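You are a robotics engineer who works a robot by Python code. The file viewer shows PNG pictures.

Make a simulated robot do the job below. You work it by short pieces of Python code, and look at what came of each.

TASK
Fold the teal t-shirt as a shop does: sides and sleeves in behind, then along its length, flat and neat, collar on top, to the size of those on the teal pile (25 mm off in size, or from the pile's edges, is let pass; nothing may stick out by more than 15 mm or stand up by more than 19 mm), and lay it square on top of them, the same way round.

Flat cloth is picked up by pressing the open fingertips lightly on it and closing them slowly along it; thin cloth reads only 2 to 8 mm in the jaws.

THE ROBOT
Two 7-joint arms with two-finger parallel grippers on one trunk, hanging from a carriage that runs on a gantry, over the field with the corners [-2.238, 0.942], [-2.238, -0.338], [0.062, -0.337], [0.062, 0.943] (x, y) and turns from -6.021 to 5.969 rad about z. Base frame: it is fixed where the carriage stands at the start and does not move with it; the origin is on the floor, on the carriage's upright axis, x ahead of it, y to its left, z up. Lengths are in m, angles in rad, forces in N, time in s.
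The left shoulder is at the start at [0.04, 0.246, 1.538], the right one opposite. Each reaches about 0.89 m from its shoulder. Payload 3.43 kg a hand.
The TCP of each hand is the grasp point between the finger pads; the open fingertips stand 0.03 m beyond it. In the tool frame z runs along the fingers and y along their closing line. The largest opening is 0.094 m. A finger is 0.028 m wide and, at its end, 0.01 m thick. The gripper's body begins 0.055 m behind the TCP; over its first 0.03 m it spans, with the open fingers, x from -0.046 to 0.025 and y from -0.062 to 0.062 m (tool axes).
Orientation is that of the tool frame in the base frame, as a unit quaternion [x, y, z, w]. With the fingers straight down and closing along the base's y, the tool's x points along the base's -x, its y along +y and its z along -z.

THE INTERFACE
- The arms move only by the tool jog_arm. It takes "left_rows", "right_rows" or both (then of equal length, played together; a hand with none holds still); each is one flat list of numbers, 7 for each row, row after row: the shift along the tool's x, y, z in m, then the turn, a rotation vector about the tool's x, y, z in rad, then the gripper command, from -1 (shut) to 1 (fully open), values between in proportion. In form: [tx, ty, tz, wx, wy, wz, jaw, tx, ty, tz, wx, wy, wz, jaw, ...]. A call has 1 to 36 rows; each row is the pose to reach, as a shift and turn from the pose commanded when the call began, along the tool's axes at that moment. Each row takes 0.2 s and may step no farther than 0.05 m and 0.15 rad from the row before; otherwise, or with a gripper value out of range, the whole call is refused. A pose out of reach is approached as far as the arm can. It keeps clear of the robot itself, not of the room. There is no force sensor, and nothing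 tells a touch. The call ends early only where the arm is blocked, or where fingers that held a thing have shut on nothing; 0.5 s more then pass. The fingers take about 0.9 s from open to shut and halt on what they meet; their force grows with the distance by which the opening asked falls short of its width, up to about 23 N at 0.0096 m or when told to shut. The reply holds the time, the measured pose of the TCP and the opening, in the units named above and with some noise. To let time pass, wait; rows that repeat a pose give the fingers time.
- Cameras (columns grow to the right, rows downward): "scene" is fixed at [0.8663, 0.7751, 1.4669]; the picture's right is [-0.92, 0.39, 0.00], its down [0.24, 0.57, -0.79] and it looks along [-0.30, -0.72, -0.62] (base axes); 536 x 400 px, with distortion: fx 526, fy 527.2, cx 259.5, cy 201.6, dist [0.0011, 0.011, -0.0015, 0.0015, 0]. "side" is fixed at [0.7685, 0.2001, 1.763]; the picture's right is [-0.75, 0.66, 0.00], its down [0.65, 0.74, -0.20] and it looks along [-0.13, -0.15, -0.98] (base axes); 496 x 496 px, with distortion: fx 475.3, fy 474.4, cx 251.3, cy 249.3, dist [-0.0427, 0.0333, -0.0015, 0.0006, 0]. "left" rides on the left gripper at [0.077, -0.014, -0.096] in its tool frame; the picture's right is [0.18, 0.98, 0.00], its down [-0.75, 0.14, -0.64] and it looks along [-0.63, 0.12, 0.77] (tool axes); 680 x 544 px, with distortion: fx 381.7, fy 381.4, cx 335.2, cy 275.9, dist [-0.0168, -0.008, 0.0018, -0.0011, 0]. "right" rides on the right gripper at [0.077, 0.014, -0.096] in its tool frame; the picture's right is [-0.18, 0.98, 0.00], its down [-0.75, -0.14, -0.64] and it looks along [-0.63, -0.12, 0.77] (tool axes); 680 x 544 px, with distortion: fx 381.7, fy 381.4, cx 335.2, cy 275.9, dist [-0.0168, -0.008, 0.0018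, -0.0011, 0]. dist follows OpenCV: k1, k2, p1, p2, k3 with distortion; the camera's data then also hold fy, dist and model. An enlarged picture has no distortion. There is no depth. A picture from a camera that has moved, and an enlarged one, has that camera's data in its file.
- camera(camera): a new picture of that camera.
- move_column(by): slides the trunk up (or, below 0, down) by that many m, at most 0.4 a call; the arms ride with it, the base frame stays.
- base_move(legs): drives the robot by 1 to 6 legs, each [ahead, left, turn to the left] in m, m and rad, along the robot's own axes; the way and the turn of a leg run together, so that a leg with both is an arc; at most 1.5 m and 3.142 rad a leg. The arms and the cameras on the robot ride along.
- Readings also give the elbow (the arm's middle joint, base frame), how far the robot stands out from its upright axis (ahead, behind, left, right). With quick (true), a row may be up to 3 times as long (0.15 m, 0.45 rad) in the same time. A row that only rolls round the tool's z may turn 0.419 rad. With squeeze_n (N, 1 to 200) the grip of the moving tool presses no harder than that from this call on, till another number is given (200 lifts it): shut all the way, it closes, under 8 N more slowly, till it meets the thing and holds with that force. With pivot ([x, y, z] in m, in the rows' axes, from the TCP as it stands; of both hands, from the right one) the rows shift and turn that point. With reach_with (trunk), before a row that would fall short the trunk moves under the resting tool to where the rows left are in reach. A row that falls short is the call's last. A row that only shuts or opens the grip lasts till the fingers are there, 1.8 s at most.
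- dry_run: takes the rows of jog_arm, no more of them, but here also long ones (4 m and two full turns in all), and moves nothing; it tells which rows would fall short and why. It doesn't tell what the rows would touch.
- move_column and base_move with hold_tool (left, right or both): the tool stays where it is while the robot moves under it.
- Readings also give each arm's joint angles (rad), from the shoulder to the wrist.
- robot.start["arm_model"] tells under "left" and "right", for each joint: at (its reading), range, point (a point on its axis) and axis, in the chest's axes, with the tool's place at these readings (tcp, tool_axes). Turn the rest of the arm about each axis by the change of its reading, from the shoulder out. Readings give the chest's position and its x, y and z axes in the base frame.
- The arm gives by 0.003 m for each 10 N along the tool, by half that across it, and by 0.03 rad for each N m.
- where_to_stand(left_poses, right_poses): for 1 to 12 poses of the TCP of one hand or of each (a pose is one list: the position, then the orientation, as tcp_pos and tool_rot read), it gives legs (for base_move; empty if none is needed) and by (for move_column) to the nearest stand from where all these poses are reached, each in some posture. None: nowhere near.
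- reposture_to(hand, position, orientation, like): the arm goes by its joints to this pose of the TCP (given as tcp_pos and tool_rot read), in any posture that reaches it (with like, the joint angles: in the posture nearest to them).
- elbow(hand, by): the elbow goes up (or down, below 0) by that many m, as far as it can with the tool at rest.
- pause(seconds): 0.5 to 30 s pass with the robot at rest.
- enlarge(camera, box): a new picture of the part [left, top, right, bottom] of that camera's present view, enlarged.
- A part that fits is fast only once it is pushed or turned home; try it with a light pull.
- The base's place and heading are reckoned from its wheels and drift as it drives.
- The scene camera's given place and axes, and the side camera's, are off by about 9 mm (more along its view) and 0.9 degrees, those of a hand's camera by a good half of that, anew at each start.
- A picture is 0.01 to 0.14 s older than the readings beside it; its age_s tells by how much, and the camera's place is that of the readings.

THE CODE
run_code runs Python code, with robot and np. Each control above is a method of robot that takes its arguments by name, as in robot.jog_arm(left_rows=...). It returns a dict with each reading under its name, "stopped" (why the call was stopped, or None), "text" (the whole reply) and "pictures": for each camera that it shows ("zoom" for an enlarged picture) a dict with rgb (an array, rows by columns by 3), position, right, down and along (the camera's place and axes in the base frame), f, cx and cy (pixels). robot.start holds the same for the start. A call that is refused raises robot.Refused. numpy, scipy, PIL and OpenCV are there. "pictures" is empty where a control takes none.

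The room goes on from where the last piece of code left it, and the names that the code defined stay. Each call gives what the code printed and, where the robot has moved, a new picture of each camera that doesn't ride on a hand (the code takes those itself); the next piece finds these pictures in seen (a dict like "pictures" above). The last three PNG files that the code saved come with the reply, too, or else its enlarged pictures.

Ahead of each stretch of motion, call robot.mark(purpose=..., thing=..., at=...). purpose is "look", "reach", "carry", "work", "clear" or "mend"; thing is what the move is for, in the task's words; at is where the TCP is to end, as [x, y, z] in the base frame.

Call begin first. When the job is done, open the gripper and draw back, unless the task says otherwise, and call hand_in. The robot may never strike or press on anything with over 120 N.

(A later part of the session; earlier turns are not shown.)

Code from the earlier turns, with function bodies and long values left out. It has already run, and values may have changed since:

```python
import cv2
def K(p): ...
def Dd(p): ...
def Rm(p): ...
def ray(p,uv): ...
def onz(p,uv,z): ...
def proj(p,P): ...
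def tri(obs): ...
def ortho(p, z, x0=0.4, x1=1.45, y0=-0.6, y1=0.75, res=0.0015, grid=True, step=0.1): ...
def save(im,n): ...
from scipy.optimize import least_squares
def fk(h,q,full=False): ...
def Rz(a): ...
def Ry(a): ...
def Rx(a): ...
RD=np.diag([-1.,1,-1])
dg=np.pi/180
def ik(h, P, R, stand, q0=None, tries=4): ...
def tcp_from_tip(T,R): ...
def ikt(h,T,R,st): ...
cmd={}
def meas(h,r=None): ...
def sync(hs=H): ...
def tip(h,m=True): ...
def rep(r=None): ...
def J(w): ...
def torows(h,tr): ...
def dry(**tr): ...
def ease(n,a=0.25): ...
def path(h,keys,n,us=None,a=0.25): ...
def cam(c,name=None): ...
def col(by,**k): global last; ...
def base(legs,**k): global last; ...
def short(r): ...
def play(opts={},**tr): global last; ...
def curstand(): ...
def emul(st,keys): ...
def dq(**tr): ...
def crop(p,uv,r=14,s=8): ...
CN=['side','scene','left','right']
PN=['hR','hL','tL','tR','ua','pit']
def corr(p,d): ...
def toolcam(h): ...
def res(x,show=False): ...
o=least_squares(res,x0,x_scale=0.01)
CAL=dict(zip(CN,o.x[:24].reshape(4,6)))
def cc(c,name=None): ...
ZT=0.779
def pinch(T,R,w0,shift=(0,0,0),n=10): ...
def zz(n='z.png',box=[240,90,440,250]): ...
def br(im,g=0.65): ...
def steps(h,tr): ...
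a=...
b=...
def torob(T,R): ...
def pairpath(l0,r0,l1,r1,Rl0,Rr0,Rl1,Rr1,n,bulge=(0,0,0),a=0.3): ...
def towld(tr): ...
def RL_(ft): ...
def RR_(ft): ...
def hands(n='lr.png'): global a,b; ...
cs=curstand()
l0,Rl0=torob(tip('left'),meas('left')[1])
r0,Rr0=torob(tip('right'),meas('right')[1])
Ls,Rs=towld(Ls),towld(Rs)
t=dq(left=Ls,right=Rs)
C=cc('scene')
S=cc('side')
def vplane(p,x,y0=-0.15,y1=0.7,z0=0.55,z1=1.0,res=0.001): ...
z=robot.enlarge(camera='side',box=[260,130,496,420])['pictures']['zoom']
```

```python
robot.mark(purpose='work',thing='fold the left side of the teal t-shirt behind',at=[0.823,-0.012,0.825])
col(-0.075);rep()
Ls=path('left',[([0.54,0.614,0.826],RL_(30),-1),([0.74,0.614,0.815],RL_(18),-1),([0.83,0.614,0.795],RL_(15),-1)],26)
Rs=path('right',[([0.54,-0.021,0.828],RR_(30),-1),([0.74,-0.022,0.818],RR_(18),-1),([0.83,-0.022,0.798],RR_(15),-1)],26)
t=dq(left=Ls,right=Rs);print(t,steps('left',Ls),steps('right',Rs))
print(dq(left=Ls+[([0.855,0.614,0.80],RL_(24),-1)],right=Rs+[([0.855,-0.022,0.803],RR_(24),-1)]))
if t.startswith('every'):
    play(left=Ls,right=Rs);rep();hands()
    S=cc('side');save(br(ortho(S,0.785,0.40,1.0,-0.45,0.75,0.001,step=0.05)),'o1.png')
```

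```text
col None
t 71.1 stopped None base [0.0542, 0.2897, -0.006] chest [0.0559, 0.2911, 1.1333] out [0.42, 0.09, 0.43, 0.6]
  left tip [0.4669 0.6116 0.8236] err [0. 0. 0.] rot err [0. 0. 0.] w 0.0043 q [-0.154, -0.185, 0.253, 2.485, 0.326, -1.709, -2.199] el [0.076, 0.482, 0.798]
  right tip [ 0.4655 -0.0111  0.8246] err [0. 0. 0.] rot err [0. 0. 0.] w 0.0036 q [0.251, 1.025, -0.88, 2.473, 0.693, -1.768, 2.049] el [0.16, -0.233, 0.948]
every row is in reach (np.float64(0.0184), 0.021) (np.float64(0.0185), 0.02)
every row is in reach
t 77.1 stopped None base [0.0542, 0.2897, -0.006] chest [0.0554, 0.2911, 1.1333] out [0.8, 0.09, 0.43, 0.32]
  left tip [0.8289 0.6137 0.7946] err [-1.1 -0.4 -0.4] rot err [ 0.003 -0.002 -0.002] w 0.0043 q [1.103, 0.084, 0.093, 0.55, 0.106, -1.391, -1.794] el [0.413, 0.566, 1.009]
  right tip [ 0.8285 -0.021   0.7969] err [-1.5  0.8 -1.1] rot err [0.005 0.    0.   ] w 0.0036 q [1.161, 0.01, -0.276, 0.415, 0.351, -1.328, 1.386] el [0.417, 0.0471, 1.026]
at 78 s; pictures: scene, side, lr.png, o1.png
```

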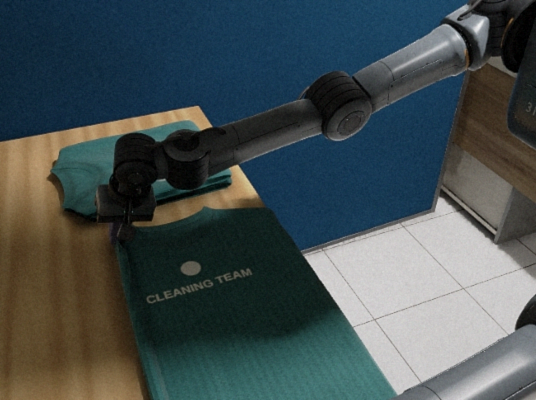

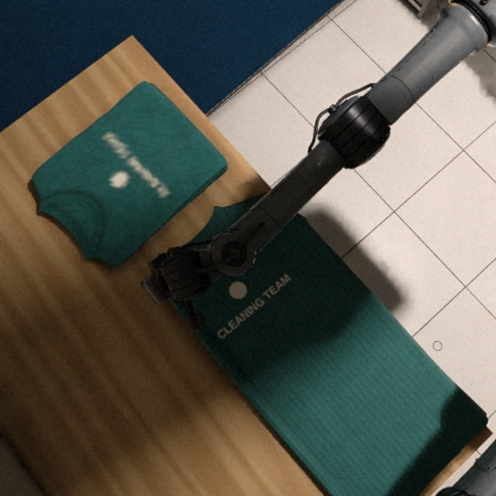

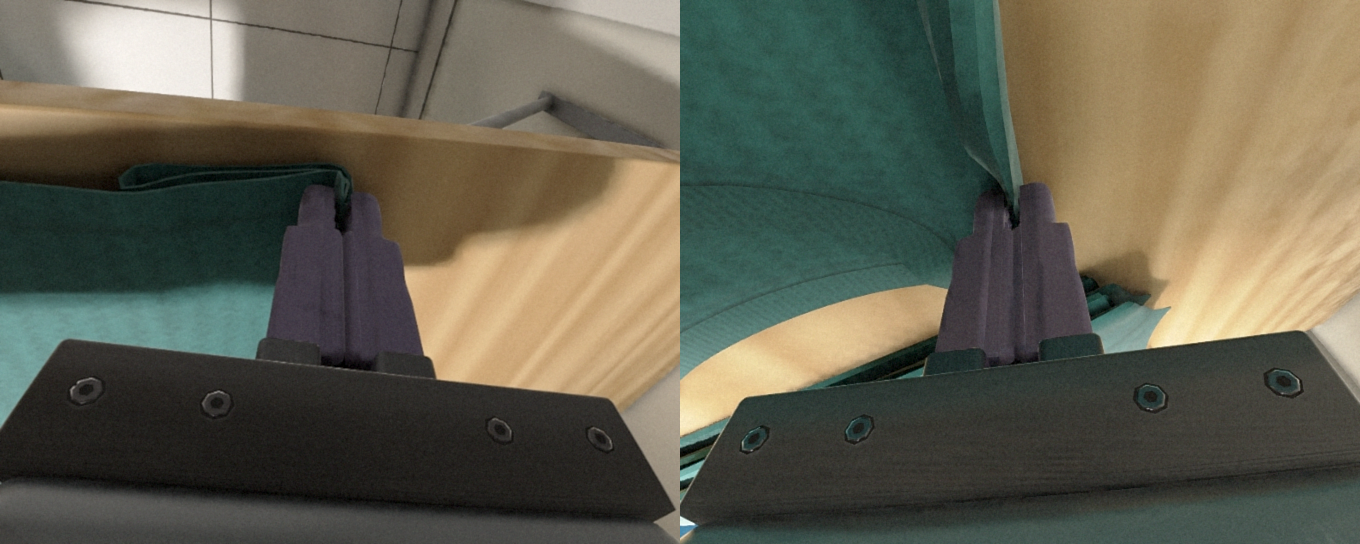

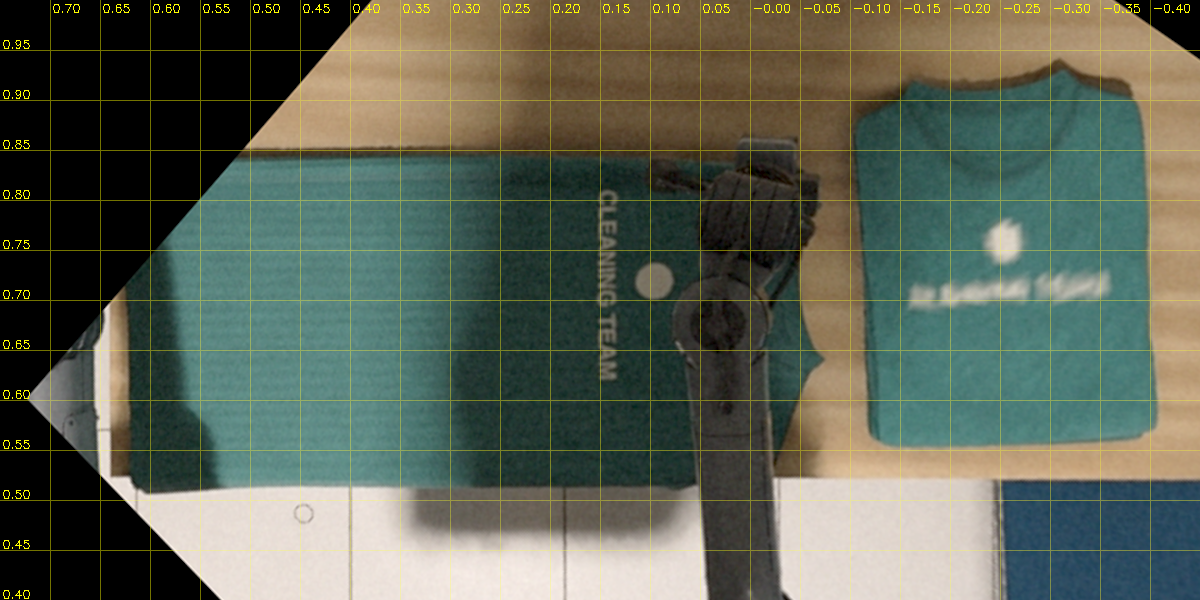

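```python
robot.mark(purpose='clear',thing='left fold of the teal t-shirt',at=[0.835,-0.012,0.83])
Ls=path('left',[([0.838,0.614,0.797],RL_(18),J(0.04))],5);Rs=path('right',[([0.838,-0.022,0.800],RR_(18),J(0.04))],5)
Ls=[(T,R,J(0.04)) for T,R,j in Ls];Rs=[(T,R,J(0.04)) for T,R,j in Rs]
play(left=Ls,right=Rs);rep();hands();zz(box=[190,70,490,310])
```

```text
t 79.1 stopped None base [0.0542, 0.2897, -0.006] chest [0.0558, 0.2913, 1.1333] out [0.82, 0.09, 0.43, 0.32]
  left tip [0.8372 0.6137 0.7969] err [-0.6 -0.3 -0. ] rot err [ 0.002  0.006 -0.001] w 0.0403 q [1.089, 0.08, 0.106, 0.574, 0.099, -1.356, -1.794] el [0.411, 0.565, 1.004]
  right tip [ 0.8374 -0.022   0.7993] err [-0.6  0.  -0.7] rot err [-0.001  0.002  0.   ] w 0.0396 q [1.148, 0.012, -0.272, 0.436, 0.361, -1.288, 1.389] el [0.415, 0.046, 1.022]
at 79 s; pictures: scene, side, lr.png, z.png
```

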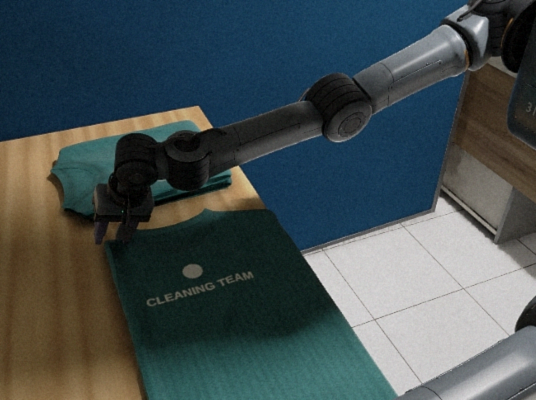

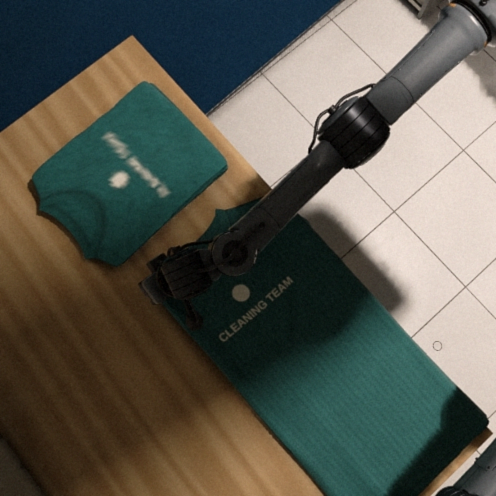

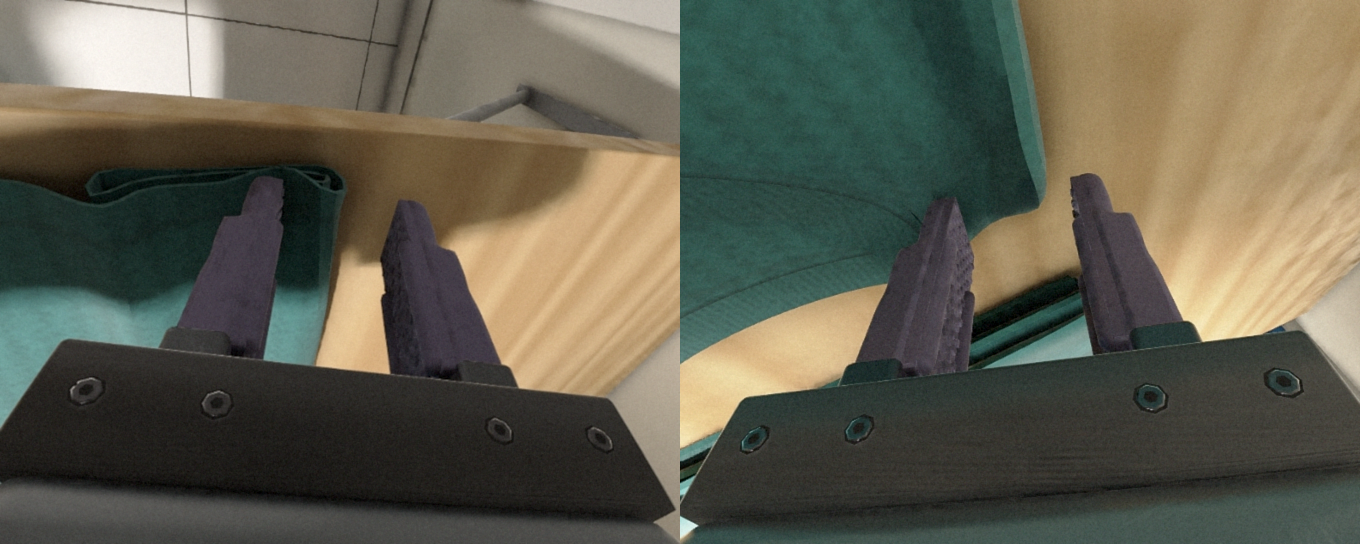

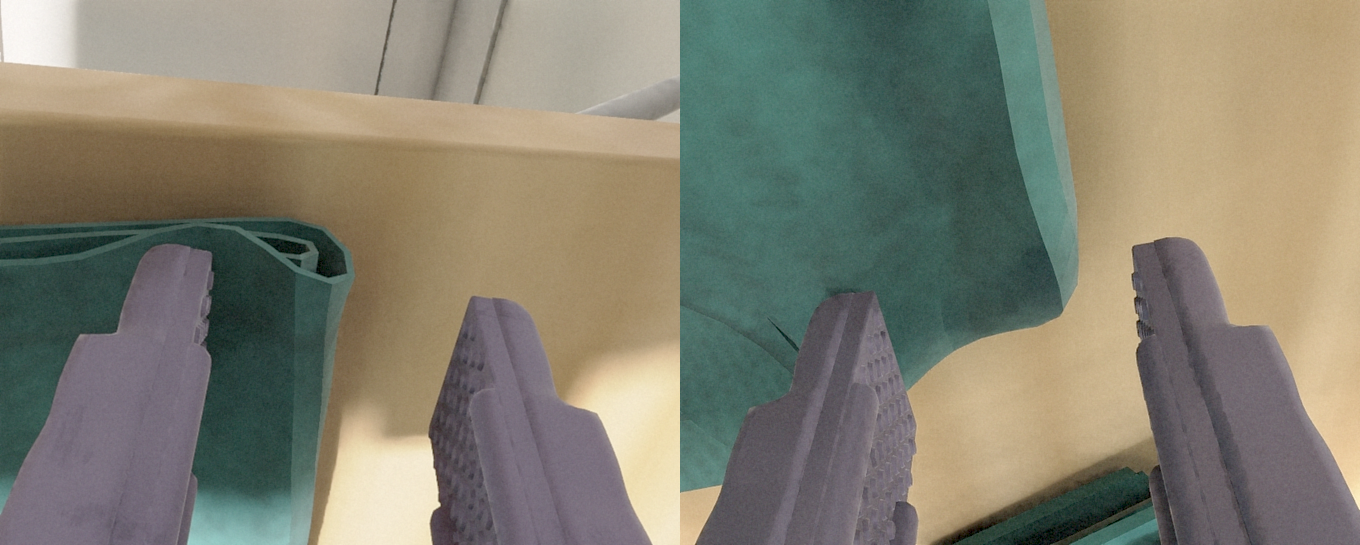

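```python
robot.mark(purpose='clear',thing='left fold of the teal t-shirt',at=[0.83,-0.013,1.0])
col(0.17);rep()
a5=cc('left');b5=cc('right')
robot.mark(purpose='reach',thing='right fold line of the teal t-shirt',at=[0.57,-0.015,0.89])
RV=Rz(-90*dg)@RD
Ls=path('left',[([0.575,0.605,0.86],RV,J(0.05))],11);Rs=path('right',[([0.575,-0.015,0.86],RV,J(0.05))],11)
t=dq(left=Ls,right=Rs);print(t,steps('left',Ls),steps('right',Rs))
if t.startswith('every'):
    play(left=Ls,right=Rs);rep();hands()
    S=cc('side');save(br(ortho(S,0.785,0.40,1.0,-0.45,0.75,0.001,step=0.05)),'o1.png')
    save(np.vstack([np.hstack([br(ortho(p,0.784,0.48,0.92,0.42,0.70,0.0007,step=0.02)) for p in (a5,a)]),np.hstack([br(ortho(p,0.784,0.48,0.92,-0.14,0.14,0.0007,step=0.02)) for p in (b5,b)])]),'o2.png')
```

```text
col None
t 82.1 stopped None base [0.0542, 0.2897, -0.006] chest [0.0554, 0.2911, 1.3025] out [0.81, 0.09, 0.43, 0.32]
  left tip [0.8369 0.6138 0.9654] err [0. 0. 0.] rot err [0. 0. 0.] w 0.0403 q [1.093, 0.075, 0.112, 0.569, 0.138, -1.351, -1.833] el [0.412, 0.563, 1.175]
  right tip [ 0.8367 -0.0222  0.968 ] err [0. 0. 0.] rot err [0. 0. 0.] w 0.0396 q [1.15, 0.009, -0.267, 0.433, 0.374, -1.285, 1.375] el [0.415, 0.047, 1.191]
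every row is in reach (np.float64(0.0316), 0.036) (np.float64(0.0316), 0.051)
t 84.6 stopped None base [0.0542, 0.2897, -0.006] chest [0.0556, 0.2911, 1.3034] out [0.57, 0.09, 0.42, 0.37]
  left tip [0.576  0.6046 0.86  ] err [ 0.8 -0.2  0. ] rot err [-0.006 -0.006 -0.   ] w 0.049 q [0.3, 0.098, 0.045, 1.599, 0.258, -1.911, -1.876] el [0.228, 0.571, 0.991]
  right tip [ 0.5753 -0.0143  0.861 ] err [0.1 0.8 1. ] rot err [-0.003 -0.006 -0.   ] w 0.0497 q [0.342, 0.185, -0.164, 1.559, 0.656, -1.941, 1.037] el [0.234, -0.013, 0.999]
Traceback (most recent call last):
  File "code32", line 12, in <module>
    save(np.vstack([np.hstack([br(ortho(p,0.784,0.48,0.92,0.42,0.70,0.0007,step=0.02)) for p in (a5,a)]),np.hstack([br(ortho(p,0.784,0.48,0.92,-0.14,0.14,0.0007,step=0.02)) for p in (b5,b)])]),'o2.png')
         ~~~~~~~~~^^^^^^^^^^^^^^^^^^^^^^^^^^^^^^^^^^^^^^^^^^^^^^^^^^^^^^^^^^^^^^^^^^^^^^^^^^^^^^^^^^^^^^^^^^^^^^^^^^^^^^^^^^^^^^^^^^^^^^^^^^^^^^^^^^^^^^^^^^^^^^^^^^^^^^^^^^^^^^^^^^^^^^^^^^^^^^
ValueError: all the input array dimensions except for the concatenation axis must match exactly, but along dimension 1, the array at index 0 has size 800 and the array at index 1 has size 802
at 85 s; pictures: scene, side, lr.png, o1.png
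```

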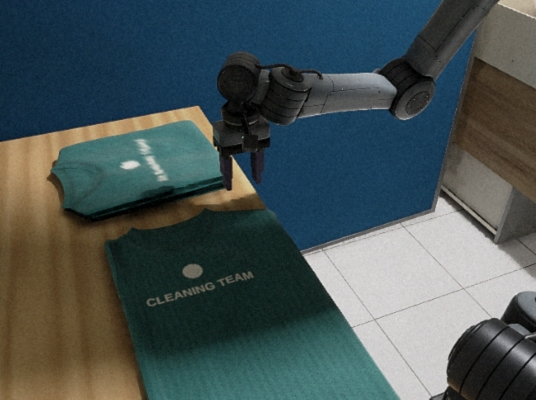

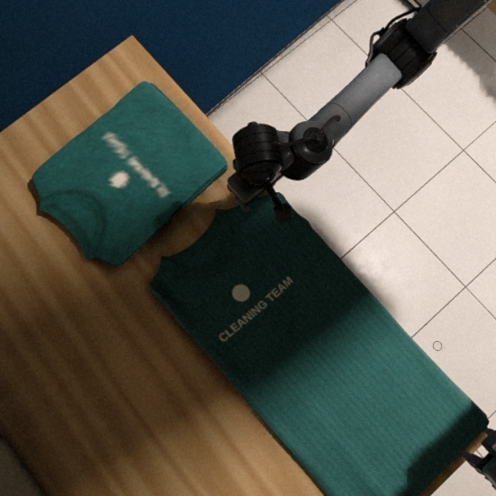

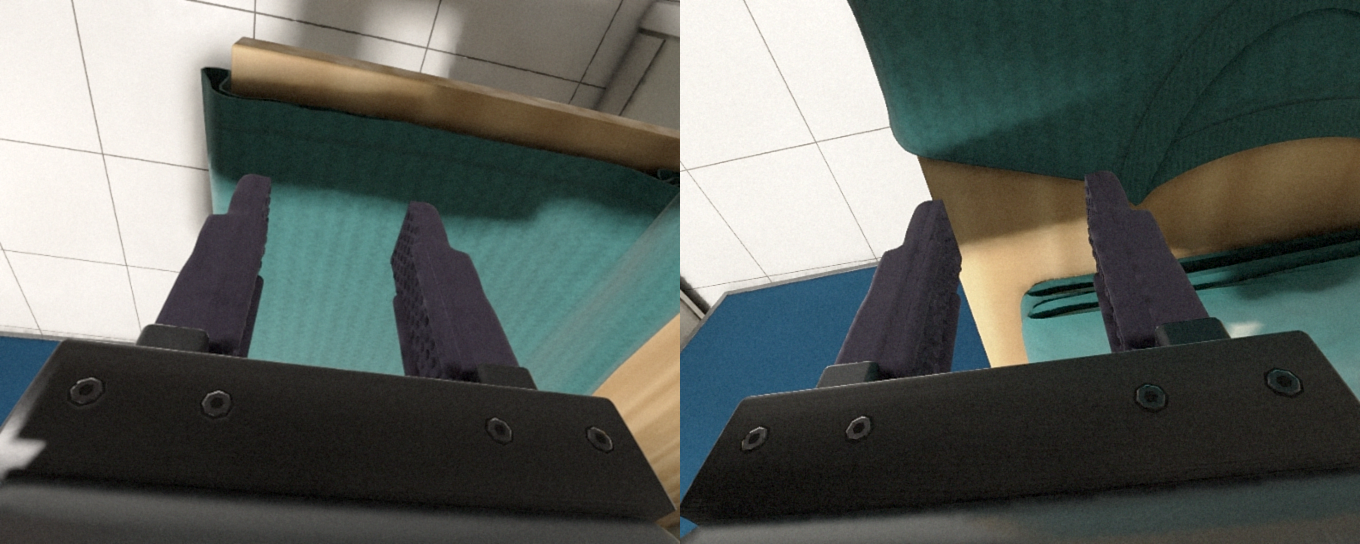

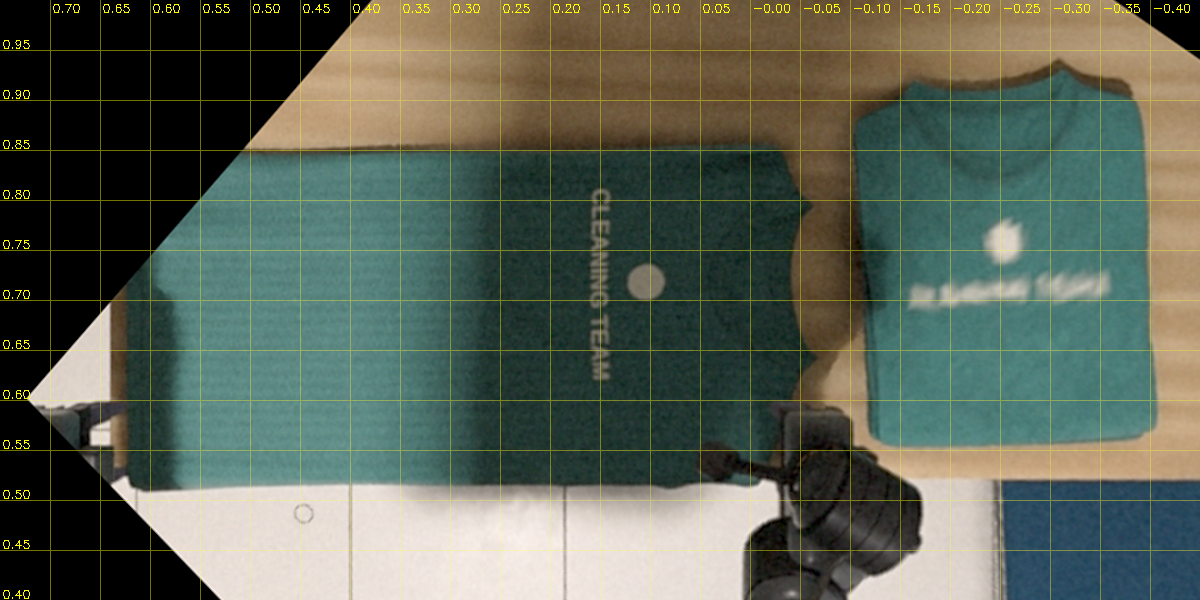

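```python
def res2(x): return np.r_[res(x),(x[36]-0.7795)/0.0005]
o=least_squares(res2,o.x,x_scale=0.01)
print(o.x[:24].reshape(4,6).round(4));print(dict(zip(PN,o.x[24:36].reshape(6,2).round(4).tolist())));print(o.x[36:].round(4),o.cost)
CALo=dict(CAL);CAL=dict(zip(CN,o.x[:24].reshape(4,6)))
def recal(p,c): return corr(corr(p,-CALo[c]),CAL[c])
a5,b5=recal(a5,'left'),recal(b5,'right');a=cc('left');b=cc('right')
save(np.hstack([br(ortho(p,0.783,0.48,0.92,0.42,0.70,0.0007,step=0.02)) for p in (a5,a)]),'o1.png')
save(np.hstack([br(ortho(p,0.783,0.48,0.92,-0.14,0.14,0.0007,step=0.02)) for p in (b5,b)]),'o2.png')
S=cc('side');C=cc('scene')
save(np.hstack([br(ortho(p,0.806,0.52,0.96,-0.44,-0.06,0.0006,step=0.02)) for p in (S,C)]),'o3.png')
```

```text
[[-0.0016 -0.0035  0.0032  0.0056  0.001   0.0082]
 [ 0.0002  0.0018  0.0043 -0.0091  0.0033  0.0088]
 [-0.0005 -0.0007  0.0026 -0.0022  0.0011 -0.0063]
 [-0.002   0.0002  0.0042 -0.0034 -0.0033  0.0014]]
{'hR': [0.5351, -0.0014], 'hL': [0.5361, 0.4974], 'tL': [0.5201, 0.6426], 'tR': [0.5181, -0.5175], 'ua': [0.9325, -0.0503], 'pit': [0.9523, -0.0019]}
[ 7.79e-01  4.00e-04 -8.00e-04  8.00e-04  1.44e-02] 13.83096895329352
at 85 s; pictures: o1.png, o2.png, o3.png
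```

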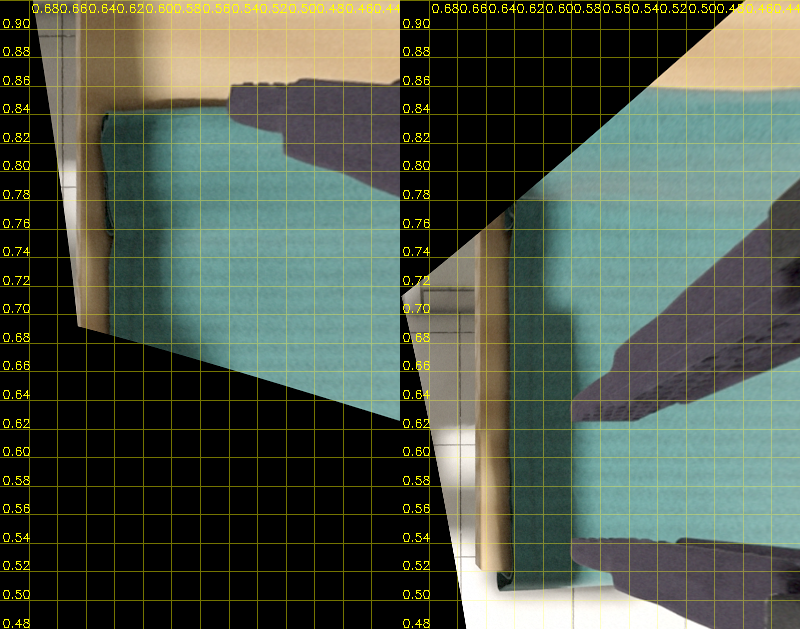

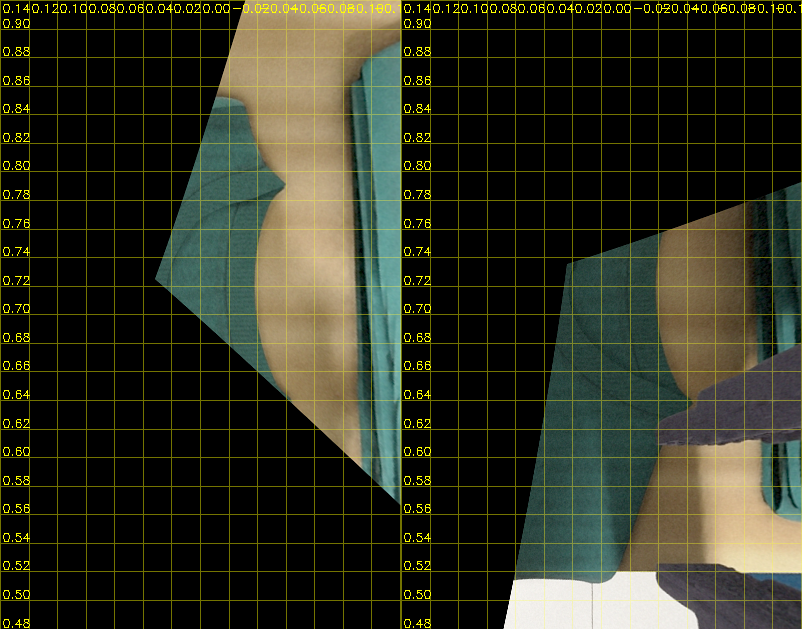

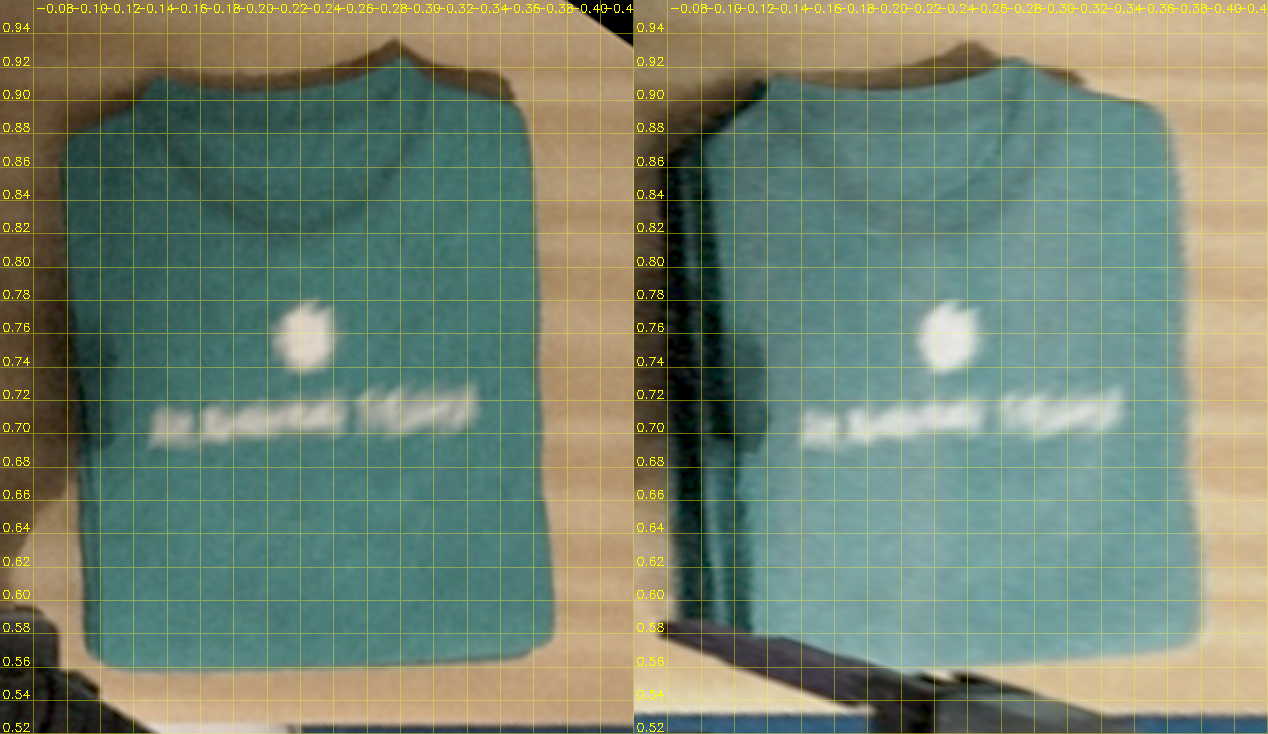

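```python
sync()
robot.mark(purpose='reach',thing='right fold line of the teal t-shirt',at=[0.57,-0.008,0.81])
Ls=path('left',[([0.565,0.601,0.80],RV,J(0.05)),([0.565,0.601,0.7803],RV,J(0.05))],7);Rs=path('right',[([0.570,-0.008,0.80],RV,J(0.05)),([0.570,-0.008,0.7803],RV,J(0.05))],7)
t=dq(left=Ls,right=Rs);print(t)
if t.startswith('every'):
    play(left=Ls,right=Rs);rep()
    el=(meas('left')[0]-cmd['left'][0])[2];er=(meas('right')[0]-cmd['right'][0])[2]
    if min(el,er)>0.001 and max(el,er)<0.0045:
        robot.mark(purpose='work',thing='pinch the right fold line of the teal t-shirt',at=[0.592,-0.008,0.81])
        play(left=pinch([0.565,0.601,0.7803],RV,0.05,(0.022,0,0))[1:],right=pinch([0.570,-0.008,0.7803],RV,0.05,(0.022,0,0))[1:]);rep()
    hands();zz()
```

```text
every row is in reach
t 86.2 stopped None base [0.0542, 0.2897, -0.006] chest [0.0559, 0.2913, 1.3037] out [0.57, 0.09, 0.42, 0.35]
  left tip [0.5662 0.6016 0.7827] err [1.2 0.5 2.4] rot err [0.004 0.001 0.003] w 0.049 q [0.241, 0.058, 0.066, 1.466, 0.237, -1.716, -1.874] el [0.208, 0.558, 0.983]
  right tip [ 0.5705 -0.0075  0.782 ] err [0.7 0.5 1.7] rot err [-0.     0.006  0.001] w 0.0497 q [0.3, 0.07, -0.079, 1.389, 0.653, -1.719, 0.969] el [0.223, 0.023, 0.99]
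t 88.8 stopped None base [0.0542, 0.2897, -0.006] chest [0.0558, 0.2912, 1.3034] out [0.59, 0.09, 0.42, 0.35]
  left tip [0.5879 0.6015 0.7827] err [0.9 0.3 2.4] rot err [ 0.007 -0.001 -0.   ] w 0.0079 q [0.307, 0.058, 0.065, 1.379, 0.225, -1.693, -1.866] el [0.23, 0.557, 0.99]
  right tip [ 0.5928 -0.0077  0.7819] err [0.8 0.2 1.6] rot err [ 0.003  0.    -0.   ] w 0.004 q [0.367, 0.049, -0.054, 1.297, 0.634, -1.684, 0.965] el [0.244, 0.029, 0.999]
at 89 s; pictures: scene, side, lr.png, z.png
```

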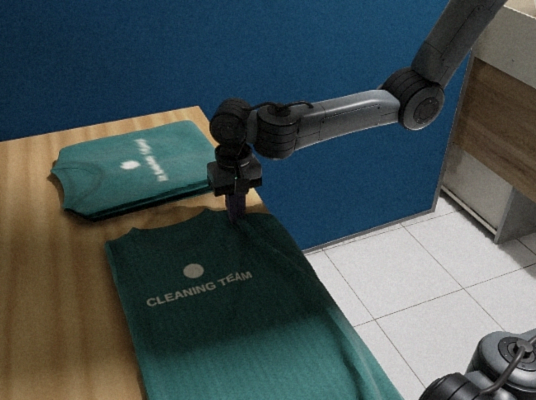

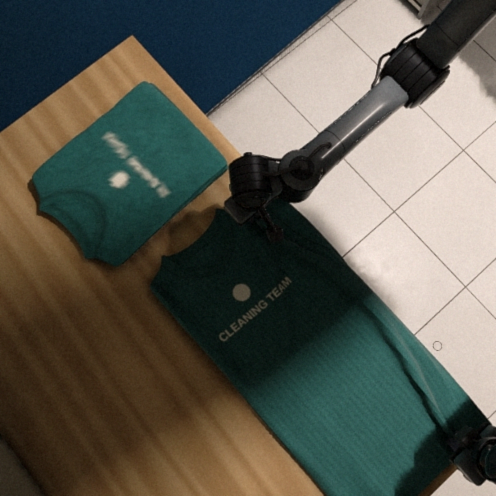

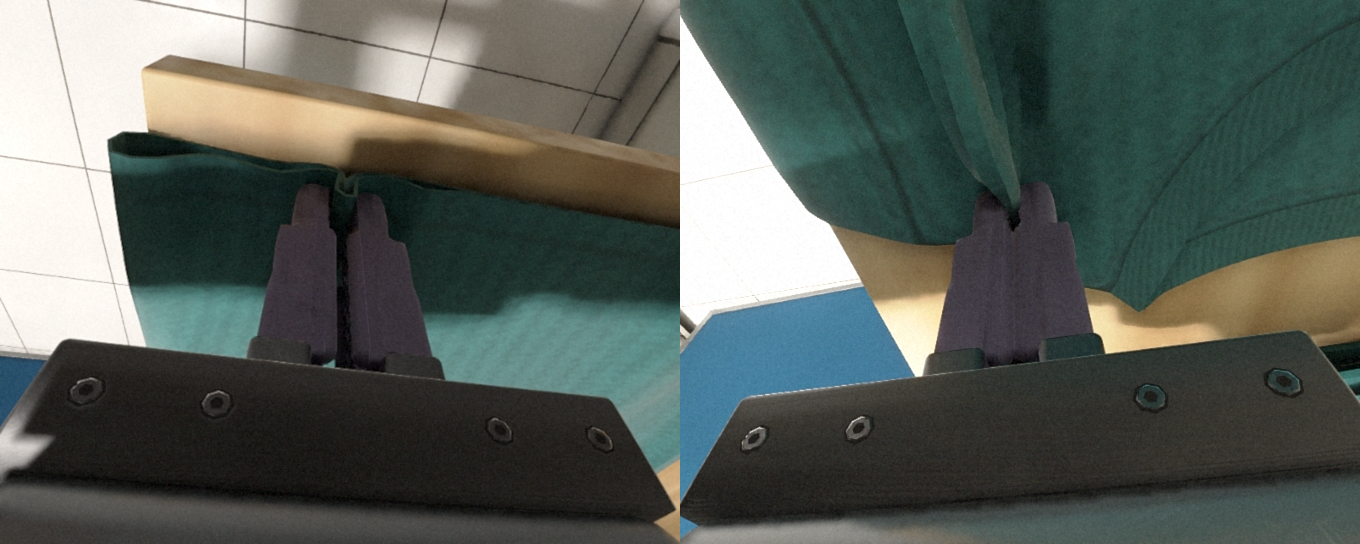

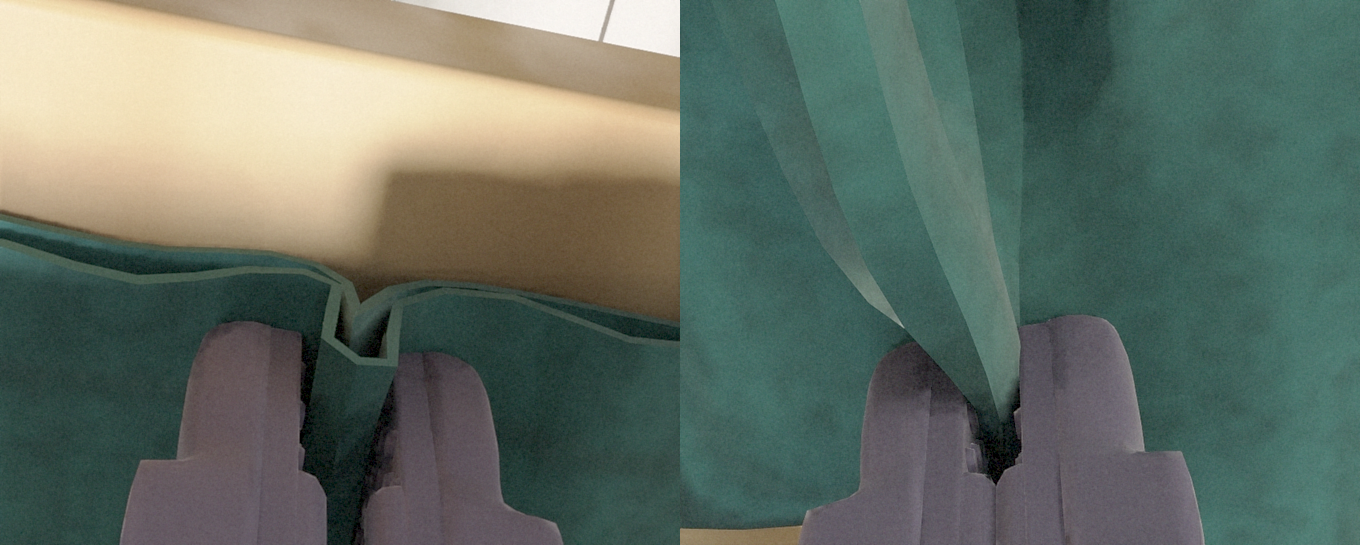

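```python
def RF(ft): return Ry(-ft*dg)@RV
def arc(xA,x0,y0,y1,n):
    out=[];r0=xA-x0
    for s in ease(n,0.25):
        th=s*88*dg;r=r0-0.003*min(1,s*4)
        out.append((np.array([xA-r*np.cos(th),y0+(y1-y0)*min(1,s*3),0.783+0.007*min(1,s*3)+r*np.sin(th)]),RF(40*min(1,s*1.25)),-1))
    return out
Ls=arc(0.846,0.587,0.601,0.609,26);Rs=arc(0.852,0.592,-0.008,-0.017,26)
def down(dx,y0,y1,n,h):
    ks=[(0.833,0.222,40),(0.76,0.147,42),(0.695,0.082,44),(0.637,0.036,45),(0.596,0.022,45)]
    return path(h,[([x+dx,y0+(y1-y0)*(i==4),ZT+hh],RF(ft),-1) for i,(x,hh,ft) in enumerate(ks)],n)
t=dq(left=Ls+[([0.76,0.609,0.926],RF(42),-1),([0.59,0.605,0.80],RF(45),-1)],right=Rs+[([0.76,-0.017,0.926],RF(42),-1),([0.596,-0.012,0.80],RF(45),-1)]);print(t,steps('left',Ls),steps('right',Rs))
if t.startswith('every'):
    robot.mark(purpose='work',thing='fold the right side of the teal t-shirt behind',at=[0.824,-0.017,1.07])
    play(left=Ls,right=Rs);rep();hands();zz()
    C=cc('scene');save(br(cv2.resize(C['rgb'],None,fx=2,fy=2,interpolation=cv2.INTER_CUBIC),0.55),'c.png')
```

```text
every row is in reach (np.float64(0.0197), 0.043) (np.float64(0.0198), 0.043)
t 95.0 stopped None base [0.0542, 0.2897, -0.006] chest [0.0556, 0.2912, 1.3036] out [0.8, 0.09, 0.43, 0.36]
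  left tip [0.8373 0.6085 1.0459] err [ 0.2 -0.6  0.1] rot err [0.004 0.001 0.003] w 0.0036 q [0.81, -0.023, 0.199, 1.216, 0.213, -1.314, -1.967] el [0.364, 0.533, 1.092]
  right tip [ 0.8443 -0.0179  1.0453] err [ 1.5 -1.  -1.4] rot err [0.004 0.007 0.001] w 0.004 q [0.89, -0.112, 0.248, 1.119, 0.485, -1.253, 0.88] el [0.376, 0.072, 1.115]
at 97 s; pictures: scene, side, lr.png, z.png, c.png
```

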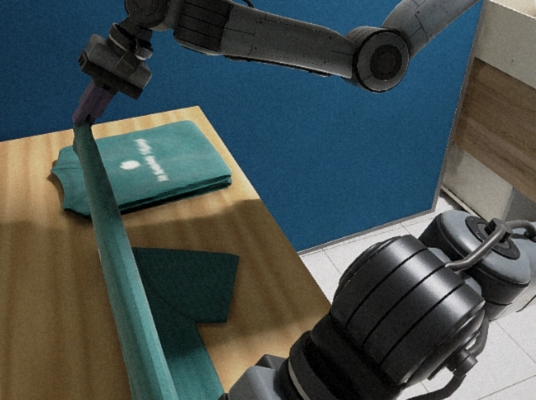

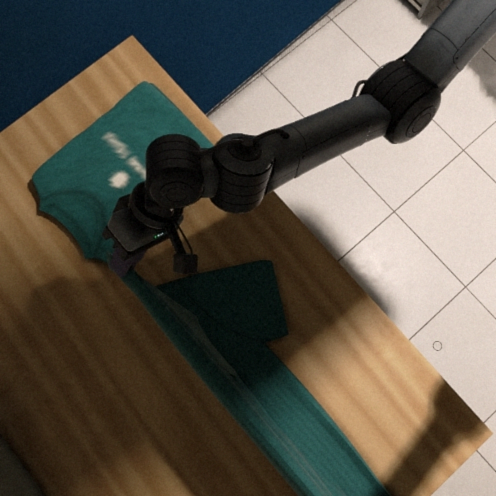

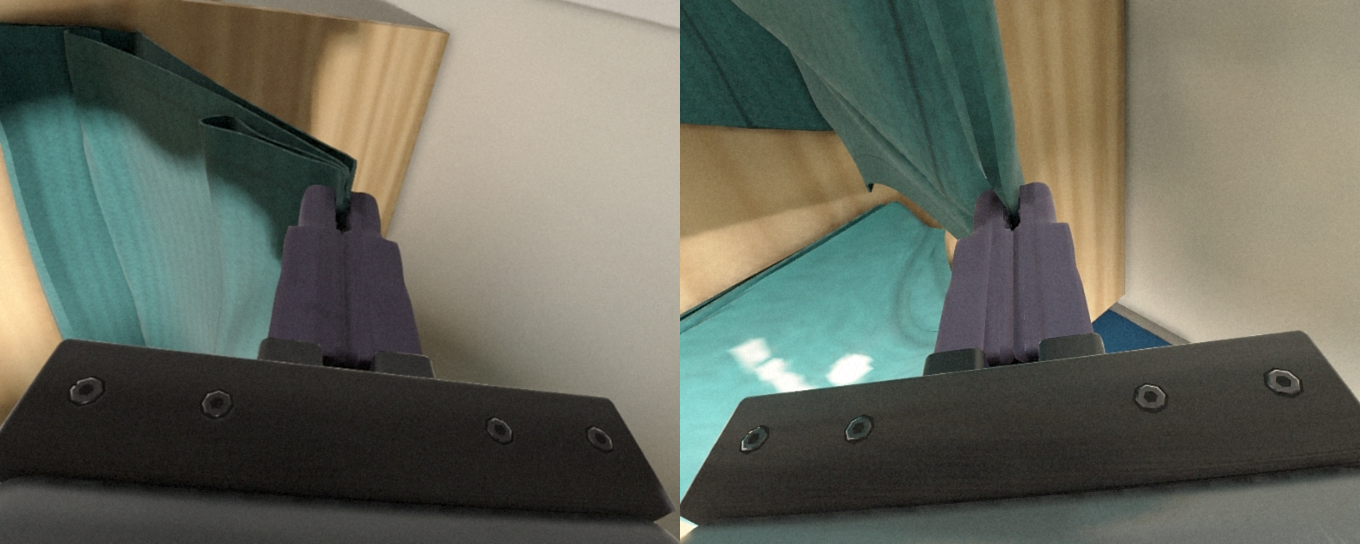

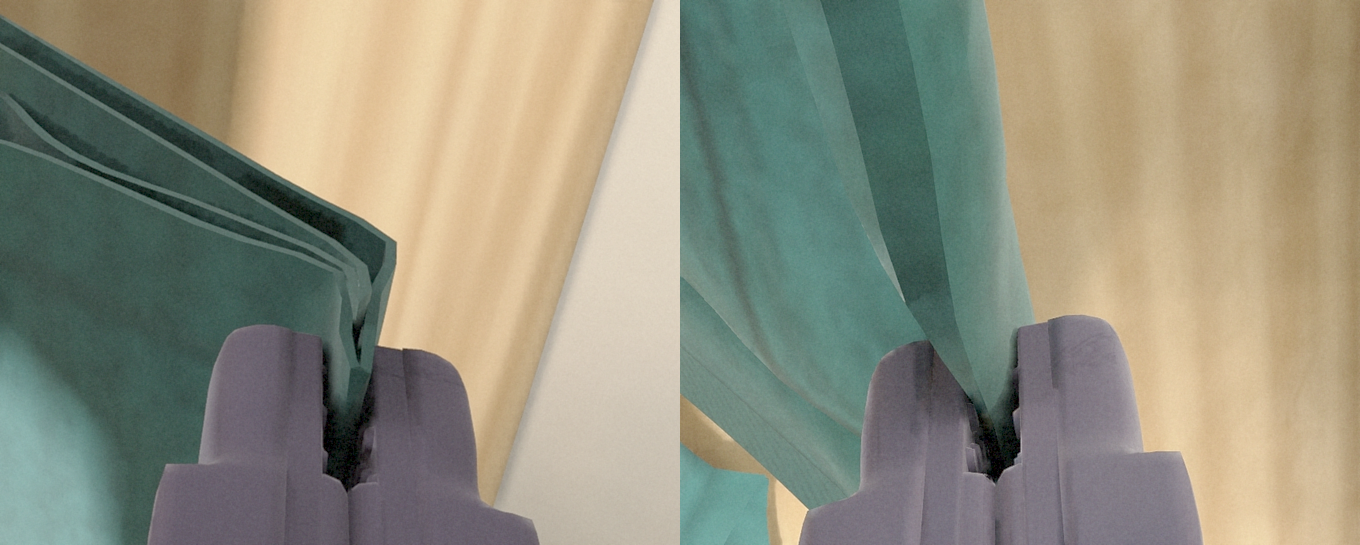

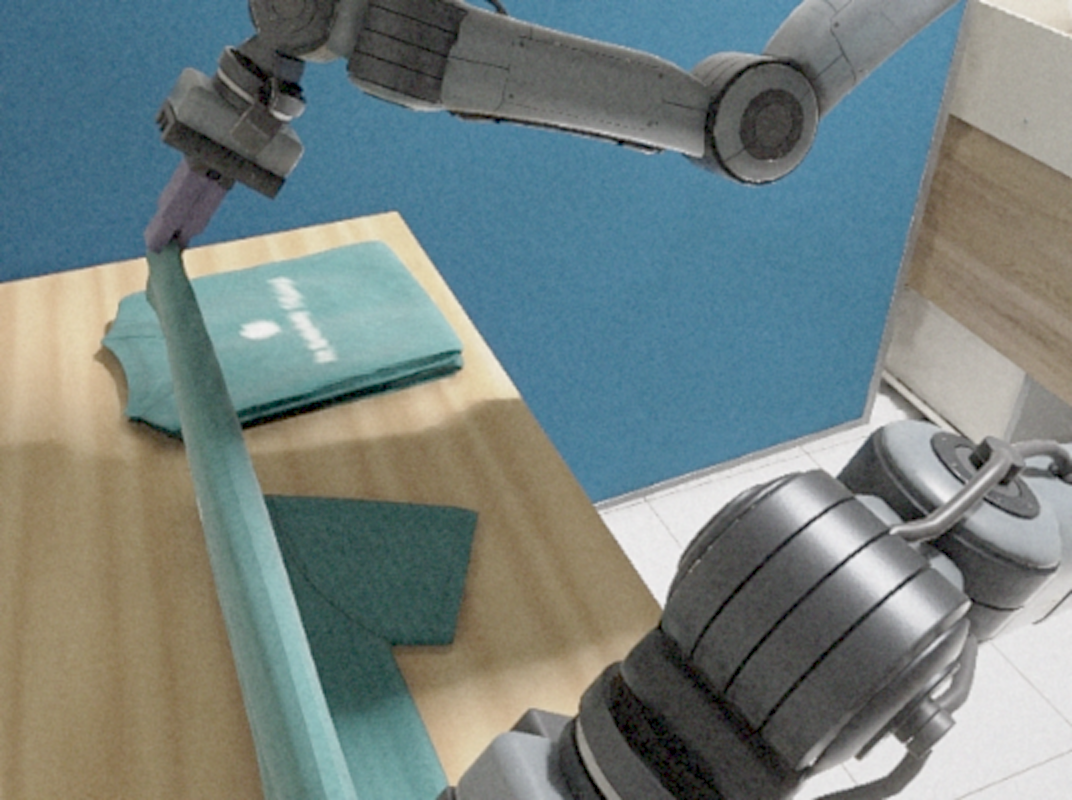

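```python
S=cc('side');save(br(ortho(S,0.782,0.48,0.95,-0.15,0.68,0.0008,step=0.05),0.5),'o1.png')
z=robot.enlarge(camera='side',box=[130,230,330,430])['pictures']['zoom'];save(br(cv2.resize(z['rgb'],None,fx=2,fy=2),0.45),'s.png')
save(br(np.hstack([a['rgb'][:360,:400],b['rgb'][:360,:400]]),0.55),'lr.png')
```

```text
at 98 s; pictures: o1.png, s.png, lr.png
```

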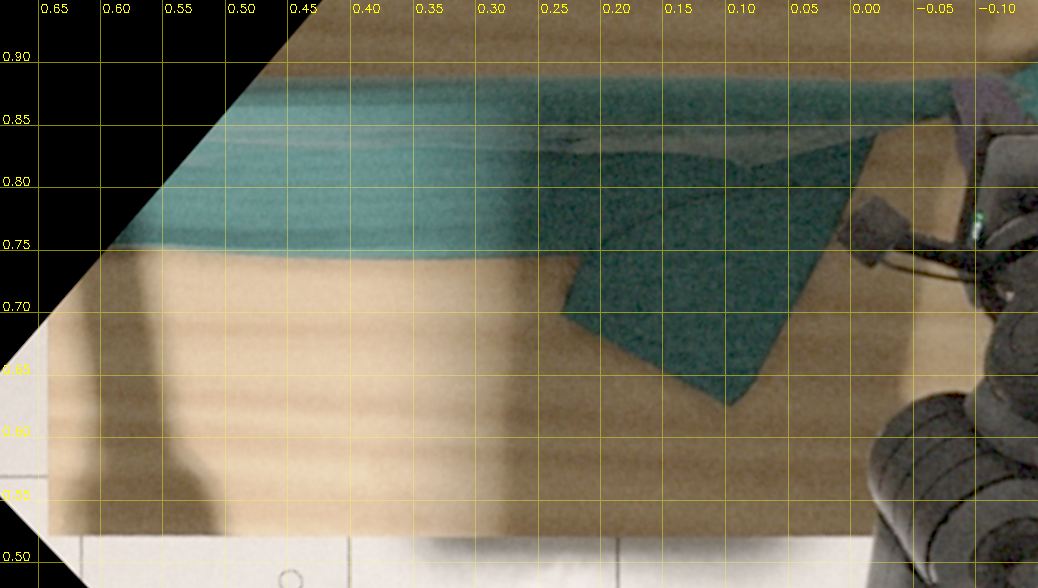

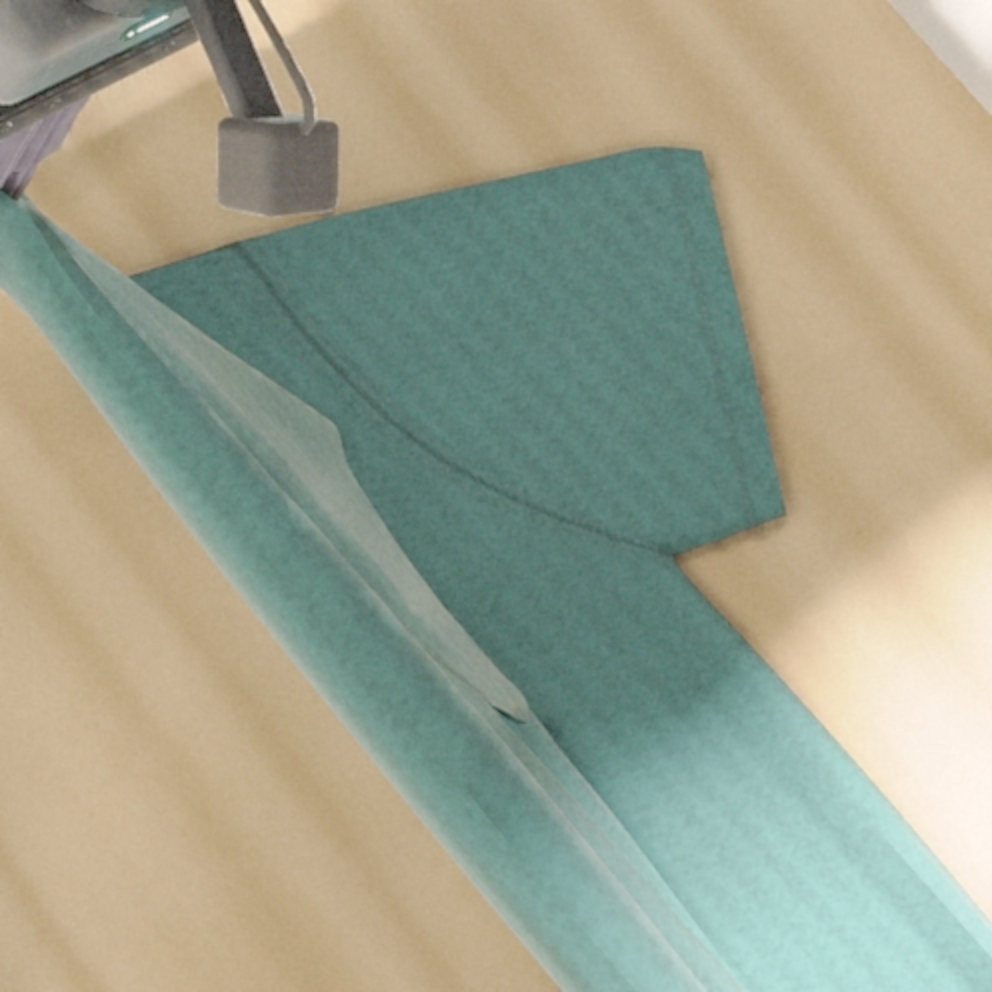

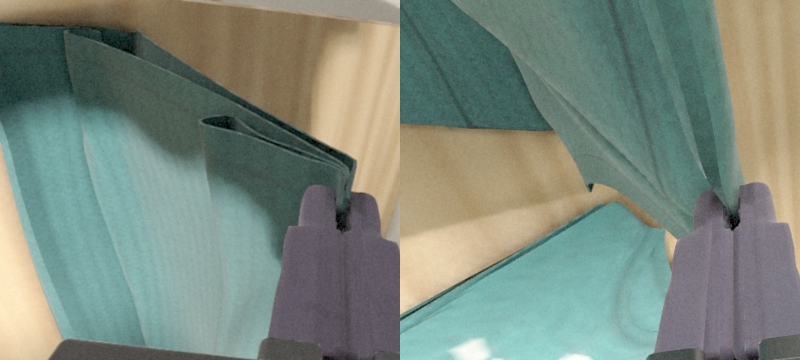

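```python
def down(dx,y0,y1,n,h):
    ks=[(0.836,0.212,40),(0.765,0.152,42),(0.688,0.085,44),(0.632,0.042,45),(0.596,0.023,45)]
    return path(h,[([x+dx,y0+(y1-y0)*max(0,i-2)/2,ZT+hh],RF(ft),-1) for i,(x,hh,ft) in enumerate(ks)],n,a=0.15)
Ls=down(-0.008,0.609,0.606,30,'left');Rs=down(0,-0.017,-0.013,30,'right')
t=dq(left=Ls,right=Rs);print(t,steps('left',Ls),steps('right',Rs))
if t.startswith('every'):
    robot.mark(purpose='work',thing='fold the right side of the teal t-shirt behind',at=[0.575,-0.013,0.823])
    play(left=Ls,right=Rs);rep();hands()
    S=cc('side');save(br(ortho(S,0.788,0.48,0.95,-0.15,0.68,0.0008,step=0.05),0.5),'o1.png')
    C=cc('scene');save(br(cv2.resize(C['rgb'],None,fx=2,fy=2,interpolation=cv2.INTER_CUBIC),0.55),'c.png')
```

```text
every row is in reach (np.float64(0.0154), 0.005) (np.float64(0.0157), 0.005)
t 104.8 stopped None base [0.0542, 0.2897, -0.006] chest [0.0558, 0.2912, 1.3034] out [0.55, 0.09, 0.42, 0.35]
  left tip [0.5889 0.6064 0.8022] err [0.9 0.3 0.2] rot err [ 0.003 -0.001 -0.   ] w 0.0036 q [-0.11, -0.148, 0.358, 1.785, -0.283, -0.871, -1.688] el [0.089, 0.498, 0.966]
  right tip [ 0.5959 -0.0129  0.8017] err [ 0.1  0.1 -0.1] rot err [ 0.005  0.008 -0.005] w 0.004 q [-0.103, -0.089, 0.258, 1.761, -0.232, -0.874, 1.518] el [0.089, 0.067, 0.964]
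at 105 s; pictures: scene, side, lr.png, o1.png, c.png
```

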